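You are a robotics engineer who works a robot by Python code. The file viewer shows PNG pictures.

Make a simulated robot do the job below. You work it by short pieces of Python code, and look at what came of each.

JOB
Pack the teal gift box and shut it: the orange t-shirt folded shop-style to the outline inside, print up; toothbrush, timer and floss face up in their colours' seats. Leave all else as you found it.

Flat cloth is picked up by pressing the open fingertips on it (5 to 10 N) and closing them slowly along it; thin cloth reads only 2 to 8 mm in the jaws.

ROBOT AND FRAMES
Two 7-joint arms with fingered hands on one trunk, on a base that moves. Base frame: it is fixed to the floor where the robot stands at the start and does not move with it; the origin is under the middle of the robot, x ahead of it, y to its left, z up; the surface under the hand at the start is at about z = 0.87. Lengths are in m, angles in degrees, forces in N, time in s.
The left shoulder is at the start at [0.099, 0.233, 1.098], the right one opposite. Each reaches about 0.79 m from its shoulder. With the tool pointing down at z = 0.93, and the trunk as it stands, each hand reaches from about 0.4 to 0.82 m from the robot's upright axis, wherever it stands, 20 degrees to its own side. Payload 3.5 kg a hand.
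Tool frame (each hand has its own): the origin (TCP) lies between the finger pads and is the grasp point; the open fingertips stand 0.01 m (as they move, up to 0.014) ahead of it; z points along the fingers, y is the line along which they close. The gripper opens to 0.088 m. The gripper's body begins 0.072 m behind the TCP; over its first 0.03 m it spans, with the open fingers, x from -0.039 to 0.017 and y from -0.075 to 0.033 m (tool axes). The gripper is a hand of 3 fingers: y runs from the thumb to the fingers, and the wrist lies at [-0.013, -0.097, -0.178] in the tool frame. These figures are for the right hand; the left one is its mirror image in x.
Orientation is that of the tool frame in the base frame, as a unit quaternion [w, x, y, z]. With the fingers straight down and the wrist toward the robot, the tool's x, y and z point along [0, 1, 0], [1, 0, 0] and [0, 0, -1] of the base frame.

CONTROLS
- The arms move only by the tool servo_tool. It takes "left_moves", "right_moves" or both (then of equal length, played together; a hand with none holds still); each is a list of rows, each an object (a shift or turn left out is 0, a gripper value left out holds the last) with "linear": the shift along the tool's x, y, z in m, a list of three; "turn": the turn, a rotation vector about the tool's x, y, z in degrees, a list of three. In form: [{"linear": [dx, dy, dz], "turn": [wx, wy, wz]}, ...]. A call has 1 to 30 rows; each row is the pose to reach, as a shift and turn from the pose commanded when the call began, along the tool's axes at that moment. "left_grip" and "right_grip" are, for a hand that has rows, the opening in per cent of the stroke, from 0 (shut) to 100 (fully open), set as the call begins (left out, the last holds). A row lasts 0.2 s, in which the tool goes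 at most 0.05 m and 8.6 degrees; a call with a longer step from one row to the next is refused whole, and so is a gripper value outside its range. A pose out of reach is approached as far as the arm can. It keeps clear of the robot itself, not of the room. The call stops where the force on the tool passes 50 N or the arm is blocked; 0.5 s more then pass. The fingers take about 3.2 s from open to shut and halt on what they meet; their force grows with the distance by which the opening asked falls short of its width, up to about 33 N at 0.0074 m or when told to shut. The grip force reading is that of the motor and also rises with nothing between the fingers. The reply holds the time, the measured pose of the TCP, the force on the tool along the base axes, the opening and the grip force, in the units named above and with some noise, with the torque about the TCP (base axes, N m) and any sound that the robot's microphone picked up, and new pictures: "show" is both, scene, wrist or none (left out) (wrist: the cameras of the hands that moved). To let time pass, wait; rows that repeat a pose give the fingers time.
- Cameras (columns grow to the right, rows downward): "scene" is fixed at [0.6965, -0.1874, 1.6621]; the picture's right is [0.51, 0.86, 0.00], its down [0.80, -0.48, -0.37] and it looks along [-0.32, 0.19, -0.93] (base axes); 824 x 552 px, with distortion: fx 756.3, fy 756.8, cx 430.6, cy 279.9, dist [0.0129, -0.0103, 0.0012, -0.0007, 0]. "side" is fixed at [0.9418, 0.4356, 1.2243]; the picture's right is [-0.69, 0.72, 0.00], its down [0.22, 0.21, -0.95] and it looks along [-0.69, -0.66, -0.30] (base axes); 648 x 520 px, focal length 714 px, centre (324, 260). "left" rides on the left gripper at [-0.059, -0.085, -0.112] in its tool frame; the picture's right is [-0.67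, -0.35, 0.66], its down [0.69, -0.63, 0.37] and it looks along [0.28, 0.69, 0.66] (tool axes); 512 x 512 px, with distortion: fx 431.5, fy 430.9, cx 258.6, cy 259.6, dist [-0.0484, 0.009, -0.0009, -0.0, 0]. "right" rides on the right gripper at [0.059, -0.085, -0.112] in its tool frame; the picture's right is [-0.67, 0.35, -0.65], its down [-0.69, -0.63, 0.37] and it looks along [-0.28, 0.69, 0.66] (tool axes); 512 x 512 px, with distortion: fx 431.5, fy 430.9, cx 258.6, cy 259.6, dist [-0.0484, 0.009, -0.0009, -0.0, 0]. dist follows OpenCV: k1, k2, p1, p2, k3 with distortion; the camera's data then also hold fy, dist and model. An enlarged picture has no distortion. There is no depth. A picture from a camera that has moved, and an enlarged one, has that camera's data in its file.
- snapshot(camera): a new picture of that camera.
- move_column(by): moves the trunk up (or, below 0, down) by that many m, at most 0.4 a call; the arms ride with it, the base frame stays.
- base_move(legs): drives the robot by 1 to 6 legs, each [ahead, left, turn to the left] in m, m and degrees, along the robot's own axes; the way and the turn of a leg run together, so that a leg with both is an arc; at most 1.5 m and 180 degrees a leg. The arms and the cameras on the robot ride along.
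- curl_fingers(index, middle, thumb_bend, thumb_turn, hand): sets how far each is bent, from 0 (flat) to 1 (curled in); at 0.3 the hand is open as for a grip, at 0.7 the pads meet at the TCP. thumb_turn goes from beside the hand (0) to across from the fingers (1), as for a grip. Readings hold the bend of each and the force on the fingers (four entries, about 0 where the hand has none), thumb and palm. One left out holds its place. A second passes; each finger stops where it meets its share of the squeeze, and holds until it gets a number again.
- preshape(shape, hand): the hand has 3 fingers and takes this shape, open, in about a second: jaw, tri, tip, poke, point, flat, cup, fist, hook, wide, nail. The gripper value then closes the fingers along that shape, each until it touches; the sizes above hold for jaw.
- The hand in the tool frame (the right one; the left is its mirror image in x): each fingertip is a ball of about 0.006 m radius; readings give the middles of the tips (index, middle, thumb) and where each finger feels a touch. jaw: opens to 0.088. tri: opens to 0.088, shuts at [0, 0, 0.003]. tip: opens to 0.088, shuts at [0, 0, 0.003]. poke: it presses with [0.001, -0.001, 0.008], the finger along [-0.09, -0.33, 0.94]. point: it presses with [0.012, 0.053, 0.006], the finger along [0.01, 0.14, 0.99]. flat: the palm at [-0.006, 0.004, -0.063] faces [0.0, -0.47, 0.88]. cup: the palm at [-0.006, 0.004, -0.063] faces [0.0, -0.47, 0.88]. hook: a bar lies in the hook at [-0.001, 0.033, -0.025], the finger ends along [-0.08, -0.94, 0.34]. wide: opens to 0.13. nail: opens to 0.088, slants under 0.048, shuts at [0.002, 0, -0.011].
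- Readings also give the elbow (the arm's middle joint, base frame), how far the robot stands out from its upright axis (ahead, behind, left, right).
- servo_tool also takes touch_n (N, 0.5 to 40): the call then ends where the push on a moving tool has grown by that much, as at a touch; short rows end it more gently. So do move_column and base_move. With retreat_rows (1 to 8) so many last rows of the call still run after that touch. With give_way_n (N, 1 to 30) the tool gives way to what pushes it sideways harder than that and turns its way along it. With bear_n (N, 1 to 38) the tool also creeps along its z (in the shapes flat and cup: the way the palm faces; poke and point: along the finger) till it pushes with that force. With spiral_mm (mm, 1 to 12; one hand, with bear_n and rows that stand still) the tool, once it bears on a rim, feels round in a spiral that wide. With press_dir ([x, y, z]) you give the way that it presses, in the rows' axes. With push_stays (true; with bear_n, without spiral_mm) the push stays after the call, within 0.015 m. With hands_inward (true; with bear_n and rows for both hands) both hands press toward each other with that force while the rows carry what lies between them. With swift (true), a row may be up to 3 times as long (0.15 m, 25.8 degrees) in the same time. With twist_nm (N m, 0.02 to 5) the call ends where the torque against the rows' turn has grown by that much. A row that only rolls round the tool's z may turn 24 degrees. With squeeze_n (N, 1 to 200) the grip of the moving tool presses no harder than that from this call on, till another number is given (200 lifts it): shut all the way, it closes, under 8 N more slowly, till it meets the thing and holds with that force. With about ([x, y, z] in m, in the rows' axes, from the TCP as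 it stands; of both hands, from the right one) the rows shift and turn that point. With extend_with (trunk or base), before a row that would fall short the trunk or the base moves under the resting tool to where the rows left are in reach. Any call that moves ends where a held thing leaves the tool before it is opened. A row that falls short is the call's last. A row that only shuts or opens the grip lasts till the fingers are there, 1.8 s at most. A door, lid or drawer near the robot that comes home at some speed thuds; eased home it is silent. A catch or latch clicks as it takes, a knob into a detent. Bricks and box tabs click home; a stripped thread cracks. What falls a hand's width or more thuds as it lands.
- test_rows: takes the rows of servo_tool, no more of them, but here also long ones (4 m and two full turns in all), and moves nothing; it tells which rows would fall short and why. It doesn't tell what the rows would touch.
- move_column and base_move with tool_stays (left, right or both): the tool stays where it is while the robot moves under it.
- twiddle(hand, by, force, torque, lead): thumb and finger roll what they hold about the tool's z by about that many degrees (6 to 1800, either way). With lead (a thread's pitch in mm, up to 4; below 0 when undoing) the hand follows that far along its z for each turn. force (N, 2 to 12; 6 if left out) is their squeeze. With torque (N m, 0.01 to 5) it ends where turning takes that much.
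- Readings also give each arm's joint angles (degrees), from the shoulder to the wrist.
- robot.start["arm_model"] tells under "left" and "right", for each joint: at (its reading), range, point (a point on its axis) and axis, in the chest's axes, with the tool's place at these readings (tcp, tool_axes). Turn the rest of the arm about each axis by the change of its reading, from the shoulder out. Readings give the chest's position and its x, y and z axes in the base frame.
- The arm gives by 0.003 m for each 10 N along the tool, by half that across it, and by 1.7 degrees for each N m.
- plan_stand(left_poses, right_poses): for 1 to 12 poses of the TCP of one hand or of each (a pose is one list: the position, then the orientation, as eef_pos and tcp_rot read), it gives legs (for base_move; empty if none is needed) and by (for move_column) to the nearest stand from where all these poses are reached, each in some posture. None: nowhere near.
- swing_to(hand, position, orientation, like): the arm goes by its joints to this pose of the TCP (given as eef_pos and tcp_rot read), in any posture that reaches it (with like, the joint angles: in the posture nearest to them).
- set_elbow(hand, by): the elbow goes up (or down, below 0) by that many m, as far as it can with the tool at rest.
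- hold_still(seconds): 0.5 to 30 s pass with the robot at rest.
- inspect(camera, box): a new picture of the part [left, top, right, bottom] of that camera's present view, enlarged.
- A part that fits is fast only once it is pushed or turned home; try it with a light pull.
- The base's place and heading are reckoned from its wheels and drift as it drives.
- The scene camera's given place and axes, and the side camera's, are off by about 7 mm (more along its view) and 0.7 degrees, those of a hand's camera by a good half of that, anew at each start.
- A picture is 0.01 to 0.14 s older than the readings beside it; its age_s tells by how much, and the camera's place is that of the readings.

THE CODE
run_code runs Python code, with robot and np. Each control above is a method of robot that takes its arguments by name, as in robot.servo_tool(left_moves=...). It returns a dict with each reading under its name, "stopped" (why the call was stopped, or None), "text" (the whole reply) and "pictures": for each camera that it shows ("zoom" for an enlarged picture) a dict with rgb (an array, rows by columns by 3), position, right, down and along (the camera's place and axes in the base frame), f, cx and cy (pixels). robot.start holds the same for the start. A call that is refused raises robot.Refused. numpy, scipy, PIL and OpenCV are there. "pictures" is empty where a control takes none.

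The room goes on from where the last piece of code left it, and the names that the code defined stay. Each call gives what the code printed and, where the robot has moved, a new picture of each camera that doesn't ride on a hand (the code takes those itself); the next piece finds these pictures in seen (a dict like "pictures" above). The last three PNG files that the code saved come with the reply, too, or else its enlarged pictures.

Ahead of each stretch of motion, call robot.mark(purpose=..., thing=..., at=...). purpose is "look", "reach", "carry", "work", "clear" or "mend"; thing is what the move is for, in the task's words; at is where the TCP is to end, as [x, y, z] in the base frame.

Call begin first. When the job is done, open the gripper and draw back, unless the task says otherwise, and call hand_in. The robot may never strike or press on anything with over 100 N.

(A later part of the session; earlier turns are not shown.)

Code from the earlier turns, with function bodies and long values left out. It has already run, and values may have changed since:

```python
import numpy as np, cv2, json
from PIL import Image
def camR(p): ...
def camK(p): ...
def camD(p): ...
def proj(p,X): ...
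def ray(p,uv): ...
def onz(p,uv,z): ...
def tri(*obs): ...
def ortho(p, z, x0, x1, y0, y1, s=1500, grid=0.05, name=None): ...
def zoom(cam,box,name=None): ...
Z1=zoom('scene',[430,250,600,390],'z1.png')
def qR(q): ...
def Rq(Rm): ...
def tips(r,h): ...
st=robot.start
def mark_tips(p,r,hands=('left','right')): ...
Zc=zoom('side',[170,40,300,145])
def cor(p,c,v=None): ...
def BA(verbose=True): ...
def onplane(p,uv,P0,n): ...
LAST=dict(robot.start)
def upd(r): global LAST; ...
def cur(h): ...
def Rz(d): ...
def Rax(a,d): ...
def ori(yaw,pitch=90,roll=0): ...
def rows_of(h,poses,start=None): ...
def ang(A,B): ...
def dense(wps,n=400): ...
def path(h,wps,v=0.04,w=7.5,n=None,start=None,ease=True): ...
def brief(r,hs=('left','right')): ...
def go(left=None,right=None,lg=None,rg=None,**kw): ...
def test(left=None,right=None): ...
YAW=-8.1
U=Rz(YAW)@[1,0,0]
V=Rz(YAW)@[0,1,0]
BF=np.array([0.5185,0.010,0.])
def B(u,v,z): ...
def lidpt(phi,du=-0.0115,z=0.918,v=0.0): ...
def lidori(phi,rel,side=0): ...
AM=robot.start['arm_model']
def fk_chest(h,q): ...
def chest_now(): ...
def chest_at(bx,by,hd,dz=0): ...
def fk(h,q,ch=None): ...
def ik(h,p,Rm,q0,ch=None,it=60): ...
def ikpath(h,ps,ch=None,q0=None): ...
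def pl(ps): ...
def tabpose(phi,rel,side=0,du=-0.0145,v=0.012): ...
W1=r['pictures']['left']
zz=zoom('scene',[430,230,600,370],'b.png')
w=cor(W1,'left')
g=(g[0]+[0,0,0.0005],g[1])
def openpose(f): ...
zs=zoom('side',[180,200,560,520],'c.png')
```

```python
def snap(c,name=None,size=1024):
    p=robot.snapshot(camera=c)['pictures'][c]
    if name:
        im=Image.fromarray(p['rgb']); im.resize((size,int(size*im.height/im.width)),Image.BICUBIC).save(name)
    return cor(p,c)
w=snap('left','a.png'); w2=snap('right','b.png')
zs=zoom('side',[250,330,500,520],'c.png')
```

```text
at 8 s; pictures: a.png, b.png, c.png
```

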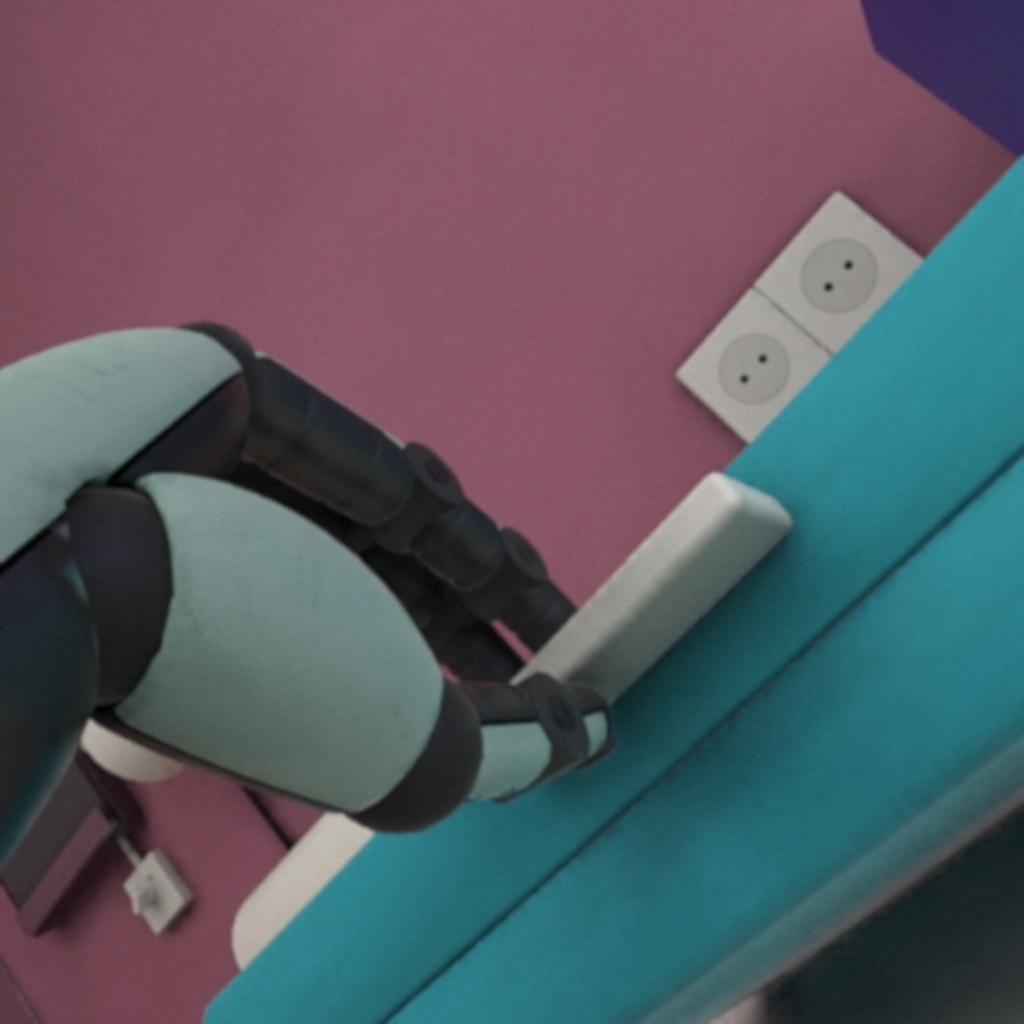

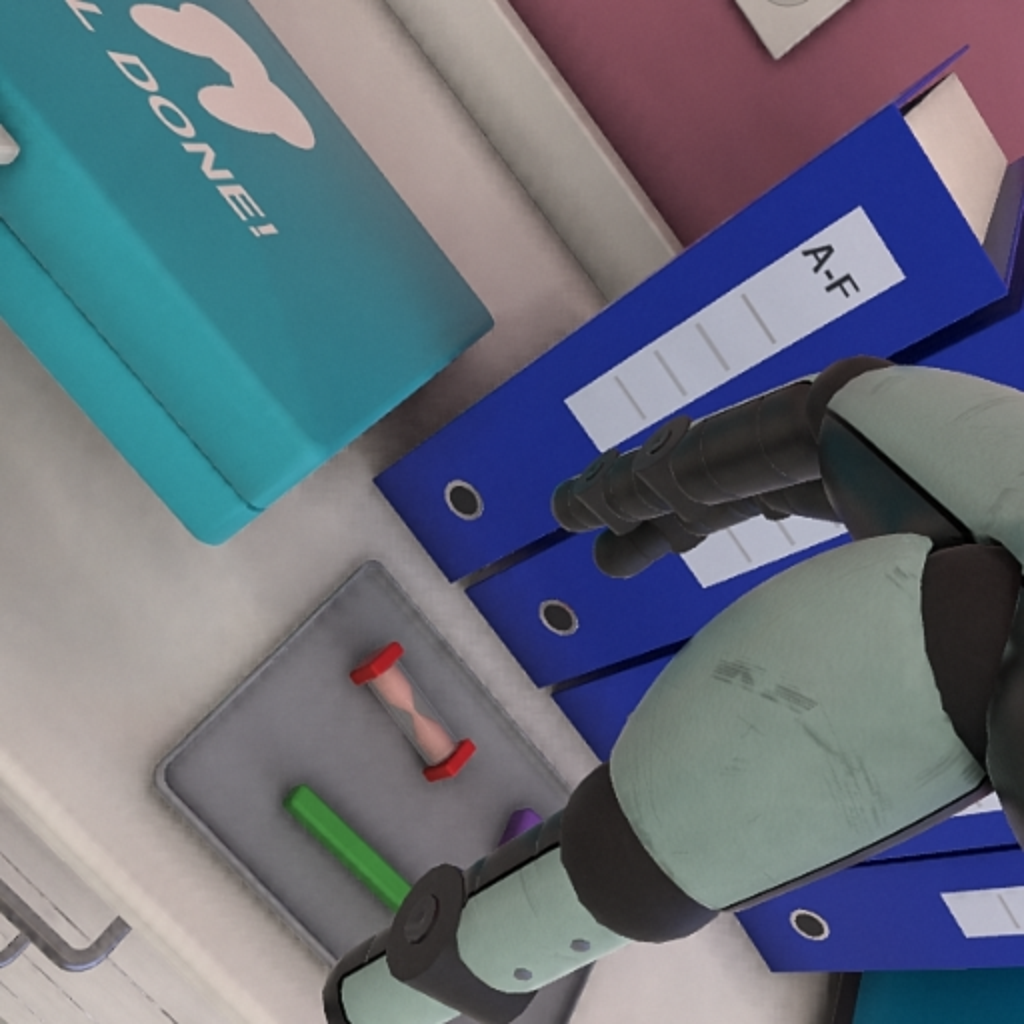

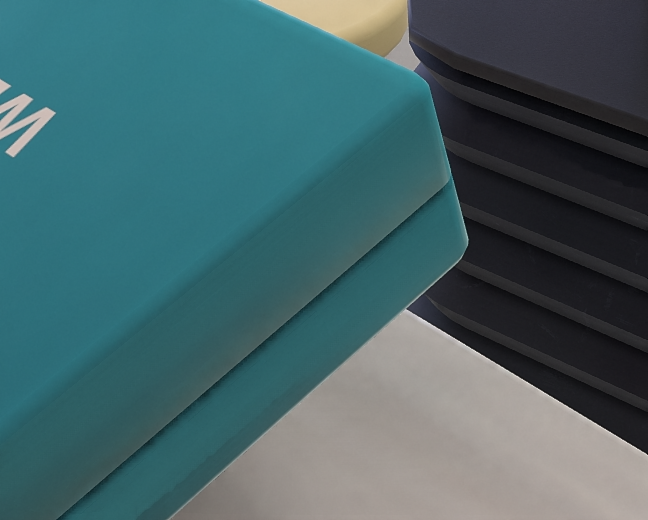

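```python
def caps(h,p,Rm,gap=0.088,flat=False):
    m=np.array([1,1,1]) if h=='right' else np.array([-1,1,1]); g=gap/2+0.006
    th=[((0,-g,0.001),.006),((0,-.55*g-.02,-0.016),.009),((0,-.25*g-.031,-0.045),.012),((0.003,-0.035,-0.085),.016)]
    fi=[((-0.002,0.09,-0.02),.012),((-0.002,0.06,-0.045),.016),((-0.004,0.015,-0.075),.022)] if flat else [((-0.002,g,0.003),.012),((-0.002,.5*g+.027,-0.03),.016),((-0.004,0.015,-0.075),.022)]
    pa=[((-0.004,0.012,-0.075),.022),((-0.01,-0.045,-0.125),.028),((-0.012,-0.07,-0.145),.04),((-0.013,-0.097,-0.178),.045)]
    ca=[((0.059,-0.085,-0.112),.018),((0.066,-0.102,-0.128),.022),((0.02,-0.075,-0.145),.01)]
    out=[]
    for nm,ch in (('thumb',th),('fingers',fi),('palm',pa),('cam',ca)):
        for (a,ra),(b,rb) in zip(ch[:-1],ch[1:]):
            for t in np.linspace(0,1,5): out.append((nm,p+Rm@(m*(np.array(a)*(1-t)+t*np.array(b))),ra*(1-t)+t*rb))
    return out
def clear(A,Bc):
    best={}
    for n1,p1,r1 in A:
        for n2,p2,r2 in Bc:
            d=np.linalg.norm(p1-p2)-r1-r2; best[(n1,n2)]=min(best.get((n1,n2),9),d)
    return [(k,round(v,3)) for k,v in sorted(best.items(),key=lambda x:x[1])[:3]]
def thumbpose(u,v,z,yaw,pitch):
    Rm=ori(YAW+yaw,pitch); return (B(u,v,z)-Rm@np.array([0,-0.05,0.0014]),Rm)
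for side in (0,-10,-20):
    ps=[tabpose(f,np.interp(f,[0,20],[20,11.4]),np.interp(f,[0,20],[side,6]),-0.0155) for f in (15,10,5,2,0)]
    print('side',side,robot.test_rows(left_moves=rows_of('left',ps))['text'].split('\n')[0])
    for yaw,pitch,vh in ((40,40,-.04),(50,40,-.04),(50,45,-.04),(60,40,-.04),(50,40,-.05)):
        tp=thumbpose(-0.006,vh,0.884,yaw,pitch)
        print('   ',yaw,pitch,vh,clear(caps('left',*tabpose(3,20,side,-.0155),gap=.006),caps('right',*tp,flat=True)))
for yaw,pitch in ((40,40),(50,40),(50,45),(60,40)):
    ps=path('right',[thumbpose(-0.03,-.07,0.90,yaw,pitch),thumbpose(-0.006,-.04,0.884,yaw,pitch)])
    print(yaw,pitch,len(ps),robot.test_rows(right_moves=rows_of('right',ps))['text'].split('\n')[0])
```

```text
side 0 every row is in reach
    40 40 -0.04 [(('cam', 'cam'), np.float64(0.0)), (('fingers', 'fingers'), np.float64(0.027)), (('fingers', 'palm'), np.float64(0.032))]
    50 40 -0.04 [(('cam', 'cam'), np.float64(0.02)), (('fingers', 'fingers'), np.float64(0.025)), (('fingers', 'palm'), np.float64(0.035))]
    50 45 -0.04 [(('fingers', 'fingers'), np.float64(0.023)), (('cam', 'cam'), np.float64(0.024)), (('fingers', 'palm'), np.float64(0.03))]
    60 40 -0.04 [(('fingers', 'fingers'), np.float64(0.022)), (('fingers', 'palm'), np.float64(0.037)), (('cam', 'cam'), np.float64(0.041))]
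    50 40 -0.05 [(('cam', 'cam'), np.float64(0.028)), (('fingers', 'fingers'), np.float64(0.032)), (('fingers', 'palm'), np.float64(0.044))]
side -10 every row is in reach
    40 40 -0.04 [(('cam', 'cam'), np.float64(0.02)), (('fingers', 'fingers'), np.float64(0.029)), (('fingers', 'palm'), np.float64(0.035))]
    50 40 -0.04 [(('fingers', 'fingers'), np.float64(0.027)), (('fingers', 'palm'), np.float64(0.037)), (('cam', 'cam'), np.float64(0.042))]
    50 45 -0.04 [(('fingers', 'fingers'), np.float64(0.025)), (('fingers', 'palm'), np.float64(0.033)), (('cam', 'cam'), np.float64(0.045))]
    60 40 -0.04 [(('fingers', 'fingers'), np.float64(0.023)), (('fingers', 'palm'), np.float64(0.039)), (('thumb', 'thumb'), np.float64(0.053))]
    50 40 -0.05 [(('fingers', 'fingers'), np.float64(0.034)), (('fingers', 'palm'), np.float64(0.047)), (('cam', 'cam'), np.float64(0.051))]
side -20 every row is in reach
    40 40 -0.04 [(('fingers', 'fingers'), np.float64(0.031)), (('fingers', 'palm'), np.float64(0.038)), (('cam', 'cam'), np.float64(0.043))]
    50 40 -0.04 [(('fingers', 'fingers'), np.float64(0.028)), (('fingers', 'palm'), np.float64(0.04)), (('thumb', 'thumb'), np.float64(0.052))]
    50 45 -0.04 [(('fingers', 'fingers'), np.float64(0.026)), (('fingers', 'palm'), np.float64(0.034)), (('thumb', 'thumb'), np.float64(0.051))]
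    60 40 -0.04 [(('fingers', 'fingers'), np.float64(0.025)), (('fingers', 'palm'), np.float64(0.041)), (('thumb', 'thumb'), np.float64(0.054))]
    50 40 -0.05 [(('fingers', 'fingers'), np.float64(0.036)), (('fingers', 'palm'), np.float64(0.049)), (('thumb', 'thumb'), np.float64(0.062))]
40 40 11 right hand would fall short: row 4, 5, 6, 7, 8, 9, 10, 11 (row 4: joint 4, 5 at its end (1 is at the shoulder); short by 0.026 m and 6.0 degrees; another posture of the arm reaches the last pose; with extend_with the robot looks for a place from which the rows are in reach)
50 40 12 right hand would fall short: row 4, 5, 6, 7, 8, 9, 10, 11, 12 (row 4: joint 4, 5 at its end (1 is at the shoulder); short by 0.009 m and 2.0 degrees; another posture of the arm reaches the last pose; with extend_with the robot looks for a place from which the rows are in reach)
50 45 11 right hand would fall short: row 4, 5, 6, 7, 8, 9, 10, 11 (row 4: joint 4, 5 at its end (1 is at the shoulder); short by 0.011 m and 2.0 degrees; another posture of the arm reaches the last pose; with extend_with the robot looks for a place from which the rows are in reach)
60 40 13 right hand would fall short: row 5, 6, 7, 8, 9 (row 5: joint 4, 5 at its end (1 is at the shoulder); short by 0.013 m and 3.0 degrees; another posture of the arm reaches the last pose; with extend_with the robot looks for a place from which the rows are in reach)
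at 8 s; pictures: scene, side
```

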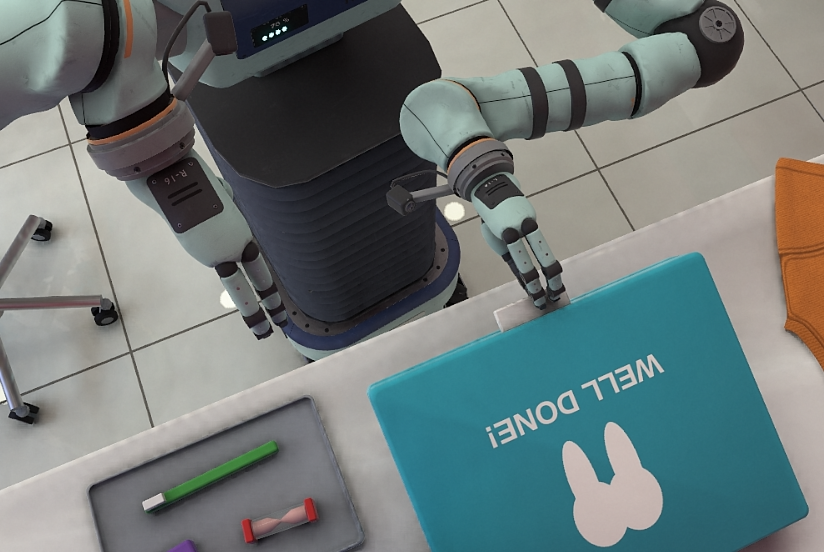

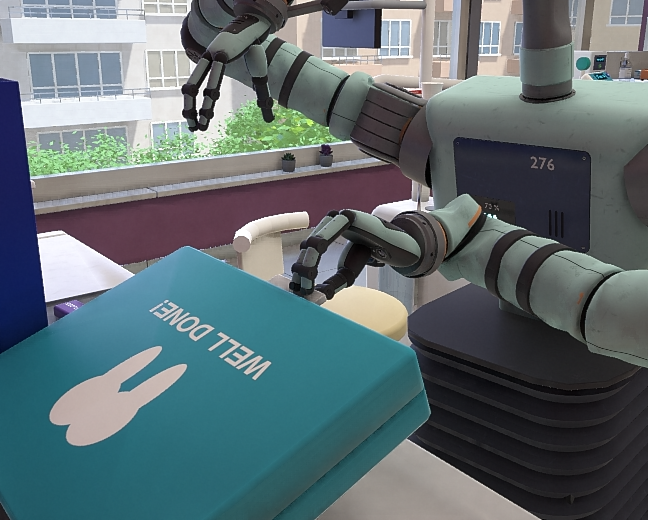

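```python
import itertools
def T(**k):
    a={h+'_moves':rows_of(h,v) for h,v in k.items()}
    return ' | '.join(l for l in robot.test_rows(**a)['text'].split('\n') if 'fingertips' not in l)[:330]
for yaw,pitch in ((40,40),(50,40),(60,40),(50,50),(60,50)):
    tp=thumbpose(-0.006,-.04,0.884,yaw,pitch); pre=thumbpose(-0.03,-.07,0.90,yaw,pitch)
    for mid in ([(np.array([0.47,-0.17,1.03]),ori(YAW+5,50))],[(np.array([0.47,-0.13,1.0]),ori(YAW+25,80))]):
        ps=path('right',mid+[pre,tp]); o=ikpath('right',ps)
        print(yaw,pitch,len(ps),o[-1][0].round(0),round(o[-1][1],3),T(right=ps))
```

```text
code10:29: RuntimeWarning: divide by zero encountered in scalar divide
  dq*=min(1,12/np.abs(dq).max()); q=np.clip(q+dq,lo,hi)
40 40 13 [ 167.  -21. -145.  125. -162.   84.  -10.] 0.098 right hand would fall short: row 4, 5, 6, 7, 8, 9, 10, 11, 12, 13 (row 4: joint 4 at its end (1 is at the shoulder); short by 0.018 m and 6.0 degrees; another posture of the arm reaches the last pose; with extend_with the robot looks for a place from which the rows are in reach)
40 40 13 [  36.   33.  -27.  119. -162.   36. -170.] 0.046 right hand would fall short: row 7, 8, 9, 10, 11, 12, 13 (row 7: joint 5 at its end (1 is at the shoulder); short by 0.009 m and 3.0 degrees; another posture of the arm reaches the last pose; with extend_with the robot looks for a place from which the rows are in reach)
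50 40 15 [ 168.  -21. -145.  123. -162.   81.  -11.] 0.123 right hand would fall short: row 4, 5, 6, 7, 8, 9, 10, 11, 12, 13, 14, 15 (row 4: joint 4 at its end (1 is at the shoulder); short by 0.015 m and 5.0 degrees; another posture of the arm reaches the last pose; with extend_with the robot looks for a place from which the rows are in reach)
50 40 13 [  37.   34.  -30.  119. -162.   35. -170.] 0.017 right hand would fall short: row 7, 8, 9, 10, 11, 12, 13 (row 7: joint 5 at its end (1 is at the shoulder); short by 0.006 m and 3.0 degrees; another posture of the arm reaches the last pose; with extend_with the robot looks for a place from which the rows are in reach)
60 40 16 [  41.   39.  -34.  118. -154.   29. -170.] 0.0 right hand would fall short: row 4, 5, 6, 7, 8, 9, 10, 11, 12, 13, 14, 15, 16 (row 4: joint 4 at its end (1 is at the shoulder); short by 0.017 m and 6.0 degrees; another posture of the arm reaches the last pose; with extend_with the robot looks for a place from which the rows are in reach)
60 40 14 [  41.   39.  -34.  118. -154.   29. -170.] 0.0 right hand would fall short: row 8, 9, 10, 11, 12, 13, 14 (row 8: joint 5 at its end (1 is at the shoulder); short by 0.005 m and 2.0 degrees; another posture of the arm reaches the last pose; with extend_with the robot looks for a place from which the rows are in reach)
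50 50 15 [  45.   37.  -33.  119. -162.   49. -170.] 0.016 right hand would fall short: row 4, 5, 6, 7, 8, 9, 10, 11, 12, 13, 14, 15 (row 4: joint 4, 5 at its end (1 is at the shoulder); short by 0.01 m and 4.0 degrees; another posture of the arm reaches the last pose; with extend_with the robot looks for a place from which the rows are in reach)
50 50 12 [  45.   37.  -33.  119. -162.   49. -170.] 0.016 right hand would fall short: row 8, 9, 10, 11, 12 (row 8: joint 5 at its end (1 is at the shoulder); short by 0.023 m and 8.0 degrees; another posture of the arm reaches the last pose; with extend_with the robot looks for a place from which the rows are in reach)
60 50 16 [  49.   41.  -37.  118. -154.   42. -170.] 0.0 right hand would fall short: row 4, 5, 6, 7, 8, 9, 10, 11, 12, 13, 14, 15, 16 (row 4: joint 4 at its end (1 is at the shoulder); short by 0.017 m and 6.0 degrees; another posture of the arm reaches the last pose; with extend_with the robot looks for a place from which the rows are in reach)
60 50 13 [  56.   49.  -48.  118. -160.   35. -152.] 0.0 every row is in reach
at 8 s; pictures: scene, side
```

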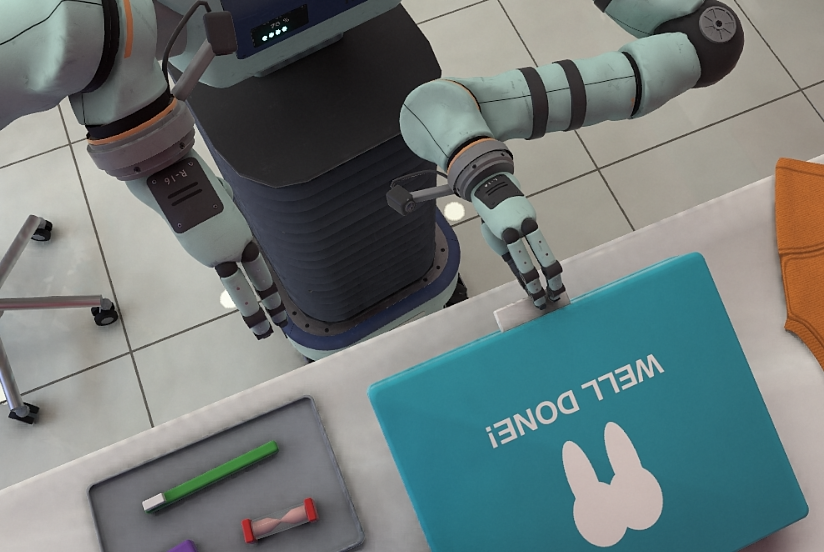

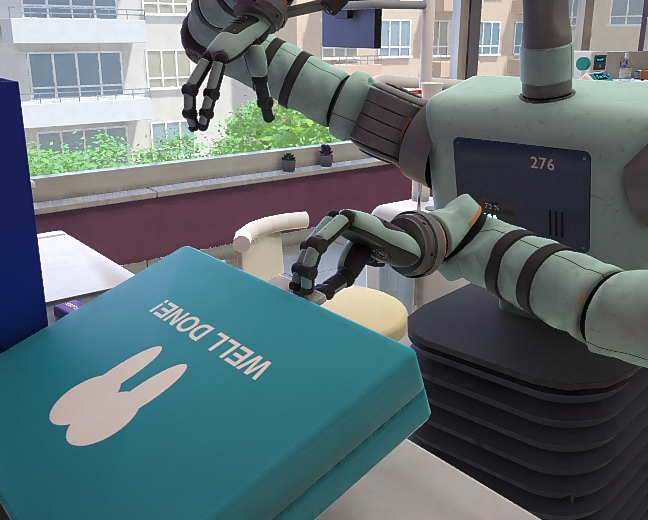

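```python
import warnings; warnings.filterwarnings('ignore')
def thumbpose(u,v,z,yaw,pitch,roll=0):
    Rm=ori(YAW+yaw,pitch,roll); return (B(u,v,z)-Rm@np.array([0,-0.05,0.0014]),Rm)
rg=np.array(AM['right']['range']); LC=caps('left',*tabpose(3,20,-20,-.0155),gap=.006)
rng=np.random.default_rng(0)
for yaw,pitch,roll in itertools.product((20,35,50,65),(30,45,60),(-30,0,30)):
    tp=thumbpose(-0.006,-.04,0.884,yaw,pitch,roll); n=tp[1].T@U; cs=caps('right',*tp,flat=True)
    c=clear(LC,cs)[0][1]
    lid=min(p[2]-r for nm,p,r in cs if (p-BF)@U+r>0.001)
    low=min(p[2]-r for nm,p,r in cs if (p-BF)@U+r>-0.06)
    if c<0.015 or n[1]<0.25 or n[2]<0.3: continue
    sols=[]
    for seed in ([56,49,-48,118,-150,45,-140],[69,31,-87,118,-0.6,137,-143],[90,70,-60,118,-130,80,-130],[30,31,-40,118,20,90,-143]):
        q,e=ik('right',*tp,seed)
        if e<1e-3: sols.append((int(min(np.min(q-rg[:,0]),np.min(rg[:,1]-q))),q.round(0).astype(int).tolist()))
    print(yaw,pitch,roll,n.round(2),'clr',c,'lid',round(lid,3),'low',round(low,3),sorted(sols)[::-1][:2])
```

```text
20 60 0 [-0.34  0.81  0.47] clr 0.021 lid 0.959 low 0.878 [(2, [87, 46, -79, 122, 162, 96, -116]), (2, [47, 17, -34, 120, 142, 99, -169])]
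35 30 0 [-0.57  0.41  0.71] clr 0.028 lid 0.971 low 0.878 [(19, [49, 43, -56, 125, 126, 61, -113]), (3, [126, 26, -144, 124, 120, 123, -64])]
35 30 30 [-0.29  0.64  0.71] clr 0.019 lid 0.945 low 0.878 [(19, [108, 39, -121, 125, 122, 126, -66]), (19, [42, 34, -51, 125, 118, 80, -106])]
35 45 0 [-0.57  0.58  0.58] clr 0.03 lid 0.96 low 0.878 [(14, [125, 39, -133, 125, 142, 90, -61]), (10, [48, 37, -45, 125, 153, 67, -141])]
35 45 30 [-0.21  0.79  0.58] clr 0.038 lid 0.951 low 0.878 [(19, [39, 21, -36, 124, 135, 85, -137]), (18, [98, 48, -100, 126, 144, 105, -78])]
35 60 0 [-0.57  0.71  0.41] clr 0.026 lid 0.959 low 0.878 [(2, [141, 28, -144, 121, 162, 64, -37])]
35 60 30 [-0.14  0.9   0.41] clr 0.019 lid 0.951 low 0.878 [(2, [84, 47, -76, 122, 162, 101, -103]), (2, [39, 3, -23, 120, 134, 100, -170])]
Traceback (most recent call last):
  File "code20", line 10, in <module>
    lid=min(p[2]-r for nm,p,r in cs if (p-BF)@U+r>0.001)
ValueError: min() iterable argument is empty
at 8 s; pictures: none, as the robot has not moved
```

```python
for yaw,pitch,roll in itertools.product((45,55,65,75),(35,45,55),(-40,-20,0,20,40)):
    tp=thumbpose(-0.006,-.04,0.884,yaw,pitch,roll); n=tp[1].T@U; cs=caps('right',*tp,flat=True)
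    c=clear(LC,cs)[0][1]
    lid=min([p[2]-r for nm,p,r in cs if (p-BF)@U+r>0.001]+[9])
    low=min(p[2]-r for nm,p,r in cs if (p-BF)@U+r>-0.06)
    if c<0.012 or n[2]<0.2: continue
    sols=[]
    for seed in ([56,49,-48,118,-150,45,-140],[90,70,-60,118,-130,80,-130],[110,70,-100,118,-140,60,-80]):
        q,e=ik('right',*tp,seed)
        if e<1e-3: sols.append((int(min(np.min(q-rg[:,0]),np.min(rg[:,1]-q))),q.round(0).astype(int).tolist()))
    if sols and max(sols)[0]>4: print(yaw,pitch,roll,n.round(2),'clr',c,'lid',round(lid,3),'low',round(low,3),max(sols))
```

```text
65 35 0 [-0.91  0.24  0.35] clr 0.026 lid 0.951 low 0.878 (5, [46, 48, -43, 116, -159, 11, -149])
65 45 0 [-0.91  0.3   0.3 ] clr 0.019 lid 0.954 low 0.878 (10, [55, 51, -49, 116, -154, 22, -152])
65 55 0 [-0.91  0.35  0.24] clr 0.014 lid 0.952 low 0.878 (15, [64, 53, -55, 115, -146, 32, -157])
75 35 0 [-0.97  0.15  0.21] clr 0.021 lid 0.903 low 0.878 (21, [60, 57, -60, 110, -137, -8, -151])
75 35 20 [-0.86  0.47  0.21] clr 0.051 lid 0.909 low 0.878 (14, [46, 48, -42, 113, -150, 12, -142])
at 8 s; pictures: none, as the robot has not moved
```

```python
def margin(h,q):
    rg=np.array(AM[h]['range']); return min(np.min(q-rg[:,0]),np.min(rg[:,1]-q))
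def bestik(h,p,Rm,ch,seeds):
    sols=[]
    for sd_ in seeds:
        q,e=ik(h,p,Rm,sd_,ch)
        if e<1e-3: sols.append((int(margin(h,q)),q.round(0).astype(int).tolist()))
    return max(sols) if sols else None
seeds=([56,49,-48,118,-150,45,-140],[90,70,-60,118,-130,80,-130],[110,70,-100,118,-140,60,-80],[20,30,-20,118,-140,60,-160],[60,80,-50,110,-110,30,-130])
for st_ in ((0,0,0,0.12),(0,0,0,0.22),(0,0,-10,0.12),(0,0,10,0.12),(0,0.1,0,0.1),(0,-0.1,0,0.1),(-0.08,0,0,0),(0,0,0,-0.1)):
    ch=chest_at(*st_); print(st_)
    for yaw,pitch,roll in ((35,40,0),(45,40,0),(55,45,0),(55,45,20)):
        tp=thumbpose(-0.006,-.04,0.884,yaw,pitch,roll); print('   ',yaw,pitch,roll,bestik('right',*tp,ch,seeds))
```

```text
(0, 0, 0, 0.12)
    35 40 0 None
    45 40 0 None
    55 45 0 None
    55 45 20 None
(0, 0, 0, 0.22)
    35 40 0 None
    45 40 0 None
    55 45 0 (3, [31, 28, -45, 88, -161, 0, -167])
    55 45 20 None
(0, 0, -10, 0.12)
    35 40 0 None
    45 40 0 None
    55 45 0 (4, [45, 26, -50, 96, -159, 16, -167])
    55 45 20 None
(0, 0, 10, 0.12)
    35 40 0 None
    45 40 0 None
    55 45 0 None
    55 45 20 None
(0, 0.1, 0, 0.1)
    35 40 0 None
    45 40 0 (2, [20, 39, -25, 114, -162, 15, -168])
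    55 45 0 (3, [33, 55, -41, 111, -160, 7, -150])
    55 45 20 (4, [22, 39, -24, 113, -160, 25, -160])
(0, -0.1, 0, 0.1)
    35 40 0 None
    45 40 0 None
    55 45 0 None
    55 45 20 None
(-0.08, 0, 0, 0)
    35 40 0 None
    45 40 0 None
    55 45 0 (5, [60, 44, -47, 102, -159, 24, -150])
    55 45 20 None
(0, 0, 0, -0.1)
    35 40 0 None
    45 40 0 None
    55 45 0 (2, [60, 48, -37, 125, -162, 50, -153])
    55 45 20 None
at 8 s; pictures: none, as the robot has not moved
```

```python
import time
def base_ok(bx,by,hd):
    a=np.radians(abs(hd-YAW)); return np.dot([bx,by,0],U)+0.245*np.cos(a)+0.19*np.sin(a)<0.41
ql=LAST['left_joint angles']; res=[]; t0=time.time()
for bu,bv,hd,dz in itertools.product((0.06,0.11),(0.0,0.1,0.2),(-20,-32,-42),(0,0.1)):
    b=bu*U+bv*V
    if not base_ok(b[0],b[1],hd): continue
    ch=chest_at(b[0],b[1],hd,dz)
    o=ikpath('left',[tabpose(0,20,-25)]+[tabpose(f,np.interp(f,[0,70,110],[20,-10,-22]),-25) for f in (30,60,90,100,110)],ch,[69,31,-87,118,0,-137,143])
    best=None
    for yaw,pitch in ((25,45),(35,45),(45,45),(55,45)):
        s_=bestik('right',*thumbpose(-0.006,-.04,0.884,yaw,pitch),ch,seeds[:2])
        if s_: best=(yaw,s_); break
    print((bu,bv,hd,dz),[float(round(e,3)) for q,e in o],o[0][0].round(0),best)
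print(time.time()-t0)
```

```text
(0.06, 0.0, -20, 0) [0.009, 0.068, 0.0, 0.0, 0.0, 0.026] [  78.   67. -126.  142.  -22. -137.  170.] None
(0.06, 0.0, -20, 0.1) [0.0, 0.038, 0.0, 0.0, 0.0, 0.004] [  60.   60. -117.  126.  -31. -130.  169.] None
(0.06, 0.0, -32, 0) [0.025, 0.077, 0.0, 0.0, 0.0, 0.042] [  52.   80. -113.  142.  -36. -138.  170.] (55, (5, [69, 14, -63, 100, -158, 29, -159]))
(0.06, 0.0, -32, 0.1) [0.0, 0.053, 0.0, 0.0, 0.0, 0.029] [  39.   71. -104.  129.  -38. -133.  170.] (55, (7, [60, 11, -68, 90, -156, 14, -165]))
(0.06, 0.0, -42, 0) [0.022, 0.092, 0.0, 0.0, 0.0, 0.001] [ -44.   24.   -0.  142. -122.  -36.  159.] (55, (13, [80, 5, -71, 90, -150, 18, -153]))
(0.06, 0.0, -42, 0.1) [0.0, 0.059, 0.0, 0.0, 0.0, 0.0] [  11.   76.  -82.  131.  -46. -131.  170.] (55, (13, [71, 2, -77, 79, -148, 5, -159]))
(0.06, 0.1, -20, 0) [0.0, 0.028, 0.0, 0.0, 0.0, 0.036] [  71.   50. -105.  139.  -14. -132.  150.] (55, (8, [59, 45, -55, 120, -156, 24, -153]))
(0.06, 0.1, -20, 0.1) [0.0, 0.01, 0.0, 0.0, 0.0, 0.019] [  62.   43. -110.  120.  -21. -131.  160.] (55, (5, [49, 40, -60, 109, -158, 11, -156]))
(0.06, 0.1, -32, 0) [0.012, 0.077, 0.0, 0.0, 0.0, 0.002] [  66.   57. -111.  142.   -3. -159.  170.] (45, (2, [59, 25, -54, 112, -161, 35, -163]))
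(0.06, 0.1, -32, 0.1) [0.0, 0.048, 0.0, 0.0, 0.0, 0.0] [  51.   53. -105.  126.  -22. -140.  163.] (45, (4, [50, 22, -59, 101, -160, 20, -167]))
(0.06, 0.1, -42, 0) [0.027, 0.112, 0.0, 0.0, 0.0, 0.0] [  48.   65. -103.  142.  -13. -161.  170.] (45, (6, [72, 18, -65, 102, -158, 25, -153]))
(0.06, 0.1, -42, 0.1) [0.0, 0.061, 0.006, 0.0, 0.0, 0.0] [  38.   60.  -99.  130.  -23. -148.  168.] (45, (9, [61, 15, -69, 91, -154, 12, -162]))
(0.06, 0.2, -20, 0) [0.0, 0.0, 0.0, 0.0, 0.016, 0.06] [  73.   31.  -97.  126.   -5. -132.  144.] (35, (2, [34, 41, -29, 129, -162, 43, -170]))
(0.06, 0.2, -20, 0.1) [0.0, 0.0, 0.0, 0.0, 0.0, 0.043] [  66.   26. -105.  109.  -13. -130.  155.] (45, (2, [39, 51, -50, 114, -161, 8, -151]))
(0.06, 0.2, -32, 0) [0.0, 0.007, 0.0, 0.0, 0.0, 0.023] [  63.   42.  -93.  134.   -6. -142.  145.] (35, (2, [52, 37, -46, 118, -162, 35, -161]))
(0.06, 0.2, -32, 0.1) [0.0, 0.0, 0.0, 0.0, 0.0, 0.003] [  56.   37. -100.  116.  -14. -139.  156.] (35, (3, [42, 33, -50, 108, -161, 20, -166]))
(0.06, 0.2, -42, 0) [0.0, 0.044, 0.0, 0.0, 0.0, 0.0] [  53.   50.  -89.  140.   -8. -149.  147.] (35, (4, [66, 31, -59, 108, -160, 27, -152]))
(0.06, 0.2, -42, 0.1) [0.0, 0.014, 0.0, 0.0, 0.0, 0.0] [  46.   45.  -95.  122.  -15. -146.  159.] (35, (7, [55, 26, -61, 98, -156, 14, -162]))
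(0.11, 0.0, -20, 0) [0.025, 0.106, 0.0, 0.0, 0.0, 0.0] [  69.   61. -127.  142.  -25. -149.  170.] None
(0.11, 0.0, -20, 0.1) [0.0, 0.067, 0.005, 0.0, 0.0, 0.0] [  55.   57. -119.  129.  -33. -138.  167.] None
(0.11, 0.1, -20, 0) [0.003, 0.058, 0.0, 0.0, 0.0, 0.001] [  73.   41. -114.  142.    4. -162.  167.] (55, (2, [50, 44, -51, 130, -161, 33, -157]))
(0.11, 0.1, -20, 0.1) [0.0, 0.036, 0.0, 0.0, 0.0, 0.0] [  57.   40. -112.  124.  -22. -139.  158.] (55, (5, [39, 40, -55, 119, -159, 18, -167]))
(0.11, 0.2, -20, 0) [0.0, 0.0, 0.0, 0.0, 0.0, 0.026] [  68.   26.  -98.  129.   -6. -141.  141.] (45, (2, [39, 60, -40, 135, -162, 26, -149]))
(0.11, 0.2, -20, 0.1) [0.0, 0.0, 0.0, 0.0, 0.0, 0.006] [  61.   23. -106.  112.  -14. -137.  153.] (45, (4, [28, 52, -44, 124, -160, 12, -160]))
2.889979600906372
at 8 s; pictures: none, as the robot has not moved
```

```python
def base_now():
    b=LAST['robot x, y, heading']; return np.array([b[0],b[1],0.]),b[2]
def virt(ps,stand):
    # poses as the robot would see them from another stand, expressed at the present one
    b0,h0=base_now(); b1=np.array([stand[0],stand[1],stand[3] if len(stand)>3 else 0]); Rr=Rz(h0-stand[2])
    return [(b0+Rr@(np.array(p)-b1),Rr@Rm) for p,Rm in ps]
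def opose(f,s0=-20,s1=-30): return tabpose(f,np.interp(f,[0,70,110],[20,-12,-25]),np.interp(f,[0,110],[s0,s1]),-0.0155)
for bu,bv,hd in ((0.08,0.2,-32),(0.1,0.2,-28),(0.1,0.24,-32),(0.06,0.2,-36),(0.11,0.17,-25)):
    b=bu*U+bv*V; sta=(b[0],b[1],hd); ch=chest_at(*sta)
    ps=[openpose(20)]+[opose(f) for f in (10,0,10,20,30,40,50,60,70,80,90,100,105,110)]
    o=ikpath('left',ps,ch)
    el=[fk('left',q,ch)[2][3] for q,e in o]
    print((bu,bv,hd),'elbow u,z',[(round(float(e@U),2),round(float(e[2]),2)) for e in el[:6]])
    print('   L',T(left=virt(ps,sta))[:200])
    for yaw in (35,45):
        p0,R0=cur('right'); Rr=Rz(hd); st0=(b+Rr@p0,Rr@R0)
        ps=path('right',[(B(-0.06,-0.13,0.99),ori(YAW+yaw-10,72)),thumbpose(-0.03,-.06,0.895,yaw,45),thumbpose(-0.006,-.04,0.884,yaw,45)],start=st0)
        print('   R',yaw,st0[0],T(right=virt(ps,sta))[:200])
```

```text
(0.08, 0.2, -32) elbow u,z [(0.44, 0.86), (0.5, 0.9), (0.49, 0.89), (0.5, 0.89), (0.17, 0.8), (0.26, 0.81)]
   L left hand would fall short: row 5, 6, 7, 8, 9, 10, 11, 12, 13, 14, 15 (row 5: joint 4 at its end (1 is at the shoulder); short by 0.034 m and 4.0 degrees; another posture of the arm reaches the last p
   R 35 [ 0.3623 -0.2059  1.1331] every row is in reach
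   R 45 [ 0.3623 -0.2059  1.1331] every row is in reach
(0.1, 0.2, -28) elbow u,z [(0.44, 0.86), (0.5, 0.89), (0.49, 0.88), (0.5, 0.89), (0.18, 0.81), (0.27, 0.81)]
   L left hand would fall short: row 6, 7, 8, 9, 10, 11, 12, 13, 14, 15 (row 6: the arm would meet the robot's body; short by 0.046 m and 6.0 degrees; another posture of the arm reaches the last pose; with
   R 35 [ 0.4089 -0.19    1.1331] right hand would fall short: row 7, 8, 9, 10 (row 7: joint 4, 7 at its end (1 is at the shoulder); short by 0.024 m and 7.0 degrees; another posture of the arm reaches the last pose; with extend_with 
   R 45 [ 0.4089 -0.19    1.1331] every row is in reach
(0.1, 0.24, -32) elbow u,z [(0.44, 0.86), (0.5, 0.88), (0.5, 0.87), (0.5, 0.88), (0.51, 0.89), (0.51, 0.9)]
   L every row is in reach
   R 35 [ 0.3878 -0.1692  1.1331] every row is in reach
   R 45 [ 0.3878 -0.1692  1.1331] every row is in reach
(0.06, 0.2, -36) elbow u,z [(0.44, 0.86), (0.32, 0.79), (0.31, 0.79), (0.31, 0.79), (0.17, 0.8), (0.25, 0.81)]
   L left hand would fall short: row 5, 6, 7, 8, 9, 10, 11, 12, 13, 14, 15 (row 5: joint 4 at its end (1 is at the shoulder); short by 0.046 m and 6.0 degrees; no clear posture reaches the last pose from h
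   R 35 [ 0.3145 -0.22    1.1331] every row is in reach
   R 45 [ 0.3145 -0.22    1.1331] every row is in reach
(0.11, 0.17, -25) elbow u,z [(0.44, 0.85), (0.31, 0.78), (0.3, 0.79), (0.23, 0.78), (0.16, 0.81), (0.27, 0.81)]
   L left hand would fall short: row 5, 6, 7, 8, 9, 10, 11, 12, 13, 14, 15 (row 5: joint 4 at its end (1 is at the shoulder); short by 0.046 m and 6.0 degrees; another posture of the arm reaches the last p
   R 35 [ 0.4338 -0.2059  1.1331] right hand would fall short: row 5, 6, 7, 8, 9, 10, 11, 12, 13 (row 5: joint 4, 7 at its end (1 is at the shoulder); short by 0.017 m and 5.0 degrees; another posture of the arm reaches the last pose;
   R 45 [ 0.4338 -0.2059  1.1331] right hand would fall short: row 6, 7, 8, 9, 10, 11, 12, 13, 14 (row 6: joint 4 at its end (1 is at the shoulder); short by 0.007 m and 2.0 degrees; another posture of the arm reaches the last pose; w
at 8 s; pictures: scene, side
```

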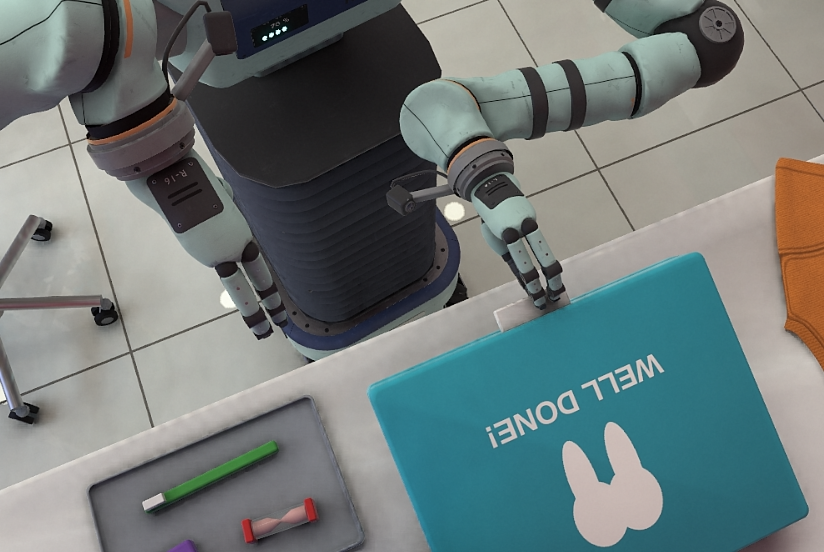

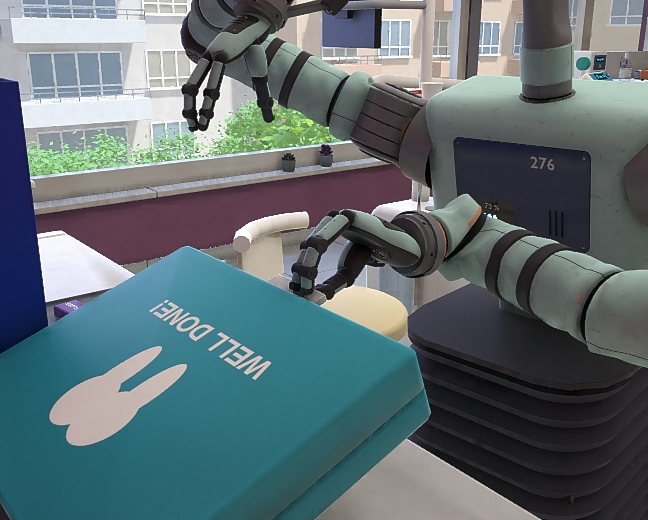

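```python
print(LAST['left_elbow'])
# thumb geometry from the earlier side enlargement is roughly along tool z; score by the wall normal
FA=np.array([0,np.sin(np.radians(37.5)),np.cos(np.radians(37.5))])
TT=np.array([0,-0.018,0.003])
def tpose(u,v,z,Rm,tt=None): return (B(u,v,z)-Rm@(TT if tt is None else tt),Rm)
out=[]
for yaw,pitch,fr in itertools.product((54,58,62,66),(42,48,54),(-24,-12,0)):
    Rm=ori(YAW+yaw,pitch)@Rax(FA,fr); n=Rm.T@U
    tp=tpose(-0.006,-.045,0.883,Rm); pre=tpose(-0.025,-.06,0.895,Rm)
    ps=path('right',[(np.array([0.47,-0.14,1.0]),ori(YAW+35,78)),pre,tp])
    t=T(right=ps); cs=caps('right',*tp,gap=.024,flat=True)
    lid=min([p[2]-r for nm,p,r in cs if (p-BF)@U+r>0.002 and nm!='thumb']+[9])
    out.append((round(n[2],2),yaw,pitch,fr,n.round(2),clear(LC,cs)[0][1],round(lid,3),t[:110]))
for o in sorted(out,key=lambda x:-x[0]): print(o)
```

```text
[0.376, 0.324, 1.011]
(np.float64(0.64), 54, 42, -24, array([-0.76,  0.13,  0.64]), np.float64(-0.014), np.float64(0.957), 'right hand would fall short: row 8, 9, 10, 11, 12, 13, 14 (row 8: joint 5 at its end (1 is at the shoulder); s')
(np.float64(0.61), 58, 42, -24, array([-0.79,  0.08,  0.61]), np.float64(-0.017), np.float64(0.959), 'right hand would fall short: row 8, 9, 10, 11, 12, 13, 14 (row 8: joint 5 at its end (1 is at the shoulder); s')
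(np.float64(0.6), 54, 48, -24, array([-0.78,  0.17,  0.6 ]), np.float64(-0.017), np.float64(0.95), 'right hand would fall short: row 8, 9, 10, 11, 12, 13 (row 8: joint 5 at its end (1 is at the shoulder); short')
(np.float64(0.57), 58, 48, -24, array([-0.81,  0.11,  0.57]), np.float64(-0.019), np.float64(0.951), 'right hand would fall short: row 9, 10, 11, 12, 13, 14 (row 9: joint 5 at its end (1 is at the shoulder); shor')
(np.float64(0.57), 62, 42, -24, array([-0.82,  0.03,  0.57]), np.float64(-0.02), 9, 'right hand would fall short: row 9, 10, 11, 12, 13, 14 (row 9: joint 5, 7 at its end (1 is at the shoulder); s')
(np.float64(0.55), 54, 54, -24, array([-0.81,  0.2 ,  0.55]), np.float64(-0.019), np.float64(0.945), 'right hand would fall short: row 9, 10, 11, 12, 13 (row 9: joint 5 at its end (1 is at the shoulder); short by')
(np.float64(0.54), 54, 42, -12, array([-0.8 ,  0.26,  0.54]), np.float64(0.005), np.float64(0.956), 'right hand would fall short: row 8, 9, 10, 11, 12, 13 (row 8: joint 5 at its end (1 is at the shoulder); short')
(np.float64(0.54), 62, 48, -24, array([-0.84,  0.06,  0.54]), np.float64(-0.021), 9, 'every row is in reach')
(np.float64(0.53), 58, 54, -24, array([-0.84,  0.14,  0.53]), np.float64(-0.022), np.float64(0.945), 'right hand would fall short: row 9, 10, 11, 12, 13 (row 9: joint 5 at its end (1 is at the shoulder); short by')
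(np.float64(0.53), 66, 42, -24, array([-0.85, -0.02,  0.53]), np.float64(-0.02), 9, 'every row is in reach')
(np.float64(0.5), 54, 48, -12, array([-0.81,  0.3 ,  0.5 ]), np.float64(0.002), np.float64(0.95), 'right hand would fall short: row 8, 9, 10, 11, 12 (row 8: joint 5 at its end (1 is at the shoulder); short by ')
(np.float64(0.5), 58, 42, -12, array([-0.84,  0.21,  0.5 ]), np.float64(0.003), np.float64(0.956), 'right hand would fall short: row 10, 11 (row 10: joint 5, 7 at its end (1 is at the shoulder); short by 0.022 ')
(np.float64(0.5), 62, 54, -24, array([-0.86,  0.09,  0.5 ]), np.float64(-0.023), np.float64(0.945), 'every row is in reach')
(np.float64(0.5), 66, 48, -24, array([-0.86,  0.  ,  0.5 ]), np.float64(-0.024), 9, 'every row is in reach')
(np.float64(0.47), 66, 54, -24, array([-0.88,  0.03,  0.47]), np.float64(-0.025), 9, 'every row is in reach')
(np.float64(0.46), 58, 48, -12, array([-0.85,  0.25,  0.46]), np.float64(-0.0), np.float64(0.95), 'right hand would fall short: row 10 (row 10: joint 5, 7 at its end (1 is at the shoulder); short by 0.012 m an')
(np.float64(0.46), 62, 42, -12, array([-0.87,  0.17,  0.46]), np.float64(-0.0), np.float64(0.956), 'every row is in reach')
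(np.float64(0.45), 54, 54, -12, array([-0.83,  0.34,  0.45]), np.float64(0.0), np.float64(0.946), 'right hand would fall short: row 9, 10, 11, 12 (row 9: joint 5 at its end (1 is at the shoulder); short by 0.0')
(np.float64(0.44), 54, 42, 0, array([-0.81,  0.39,  0.44]), np.float64(0.023), np.float64(0.943), 'right hand would fall short: row 8, 9, 10, 11, 12 (row 8: joint 5 at its end (1 is at the shoulder); short by ')
(np.float64(0.43), 62, 48, -12, array([-0.88,  0.2 ,  0.43]), np.float64(-0.003), np.float64(0.95), 'every row is in reach')
(np.float64(0.42), 58, 54, -12, array([-0.86,  0.29,  0.42]), np.float64(-0.003), np.float64(0.946), 'every row is in reach')
(np.float64(0.42), 66, 42, -12, array([-0.9 ,  0.12,  0.42]), np.float64(-0.003), np.float64(0.958), 'every row is in reach')
(np.float64(0.39), 54, 48, 0, array([-0.81,  0.44,  0.39]), np.float64(0.02), np.float64(0.941), 'right hand would fall short: row 9, 10, 11, 12 (row 9: joint 5 at its end (1 is at the shoulder); short by 0.0')
(np.float64(0.39), 58, 42, 0, array([-0.85,  0.35,  0.39]), np.float64(0.021), np.float64(0.943), 'every row is in reach')
(np.float64(0.39), 62, 54, -12, array([-0.89,  0.23,  0.39]), np.float64(-0.006), np.float64(0.946), 'every row is in reach')
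(np.float64(0.39), 66, 48, -12, array([-0.91,  0.15,  0.39]), np.float64(-0.005), np.float64(0.95), 'every row is in reach')
(np.float64(0.36), 66, 54, -12, array([-0.92,  0.18,  0.36]), np.float64(-0.009), np.float64(0.946), 'every row is in reach')
(np.float64(0.35), 54, 54, 0, array([-0.81,  0.48,  0.35]), np.float64(0.018), np.float64(0.942), 'right hand would fall short: row 8, 9, 10, 11 (row 8: joint 5 at its end (1 is at the shoulder); short by 0.00')
(np.float64(0.35), 58, 48, 0, array([-0.85,  0.39,  0.35]), np.float64(0.018), np.float64(0.939), 'every row is in reach')
(np.float64(0.35), 62, 42, 0, array([-0.88,  0.31,  0.35]), np.float64(0.019), np.float64(0.938), 'every row is in reach')
(np.float64(0.31), 58, 54, 0, array([-0.85,  0.43,  0.31]), np.float64(0.015), np.float64(0.942), 'every row is in reach')
(np.float64(0.31), 62, 48, 0, array([-0.88,  0.35,  0.31]), np.float64(0.015), np.float64(0.939), 'every row is in reach')
(np.float64(0.3), 66, 42, 0, array([-0.91,  0.27,  0.3 ]), np.float64(0.016), np.float64(0.935), 'every row is in reach')
(np.float64(0.28), 62, 54, 0, array([-0.88,  0.38,  0.28]), np.float64(0.012), np.float64(0.942), 'every row is in reach')
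(np.float64(0.27), 66, 48, 0, array([-0.91,  0.3 ,  0.27]), np.float64(0.012), np.float64(0.937), 'every row is in reach')
(np.float64(0.24), 66, 54, 0, array([-0.91,  0.33,  0.24]), np.float64(0.01), np.float64(0.942), 'every row is in reach')
at 8 s; pictures: scene, side
```

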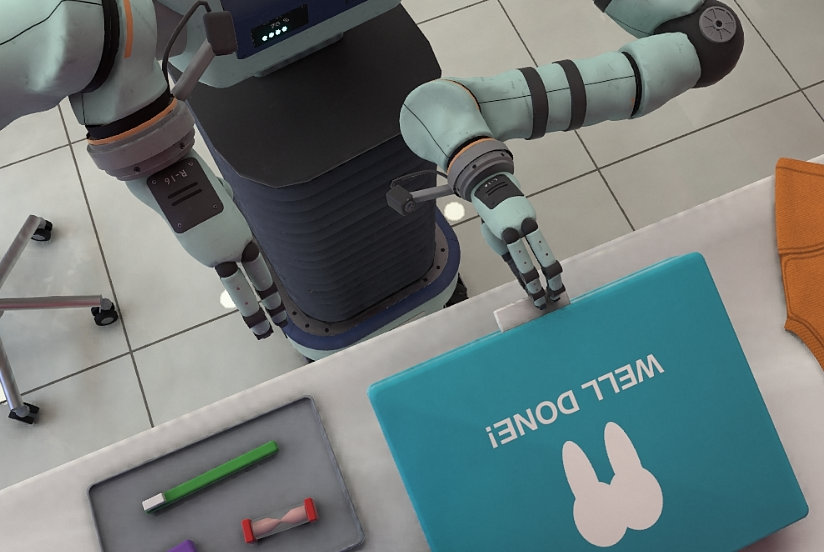

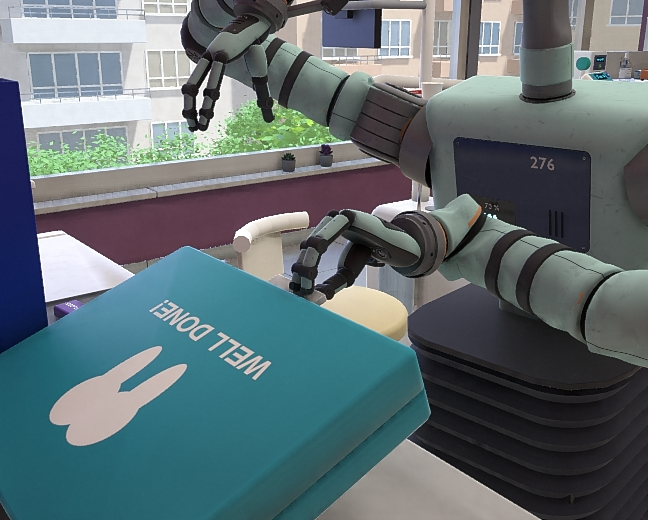

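```python
def intool(p,uv,pos,Rm,x=0):
    X=onplane(p,uv,pos+Rm[:,0]*x,Rm[:,0]); return (Rm.T@(X-pos)).round(4)
pos,Rm=np.array(st['right_eef_pos']),qR(st['right_tcp_rot']); zc=cor(Zc,'side')
print('open thumb',[intool(zc,uv,pos,Rm) for uv in ((493,383),(476,310),(452,198),(432,15))])
print('open index',[intool(zc,uv,pos,Rm,x) for uv,x in (((171,426),.005),((188,365),.006),((212,268),.007),((258,85),.009))])
zq=dict(cor(zoom('side',[270,310,420,430]),'side'))
pos,Rm=np.array([0.4802,0.0279,0.9195]),lidori(0,20,10)
print('thumb at 19mm',[intool(zq,uv,pos,Rm) for uv in ((352,325),(404,299),(478,240),(515,105))])
print('middle at 19mm',[intool(zq,uv,pos,Rm,x) for uv,x in (((352,233),.009),((367,176),.011),((414,68),.014))])
```

```text
open thumb [array([ 0.    , -0.0502,  0.0014]), array([ 0.    , -0.0454, -0.0158]), array([ 0.    , -0.0388, -0.0416]), array([ 0.    , -0.0342, -0.0821])]
open index [array([0.005 , 0.0481, 0.0024]), array([ 0.006 ,  0.0435, -0.0103]), array([ 0.007 ,  0.0366, -0.0305]), array([ 0.009 ,  0.0236, -0.0683])]
thumb at 19mm [array([ 0.    , -0.0174,  0.0018]), array([ 0.    , -0.0242, -0.0153]), array([-0.    , -0.029 , -0.0427]), array([-0.    , -0.0052, -0.065 ])]
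middle at 19mm [array([0.009 , 0.0143, 0.0025]), array([ 0.011 ,  0.0259, -0.0042]), array([ 0.014 ,  0.0428, -0.0228])]
at 8 s; pictures: 123_zoom.png
```

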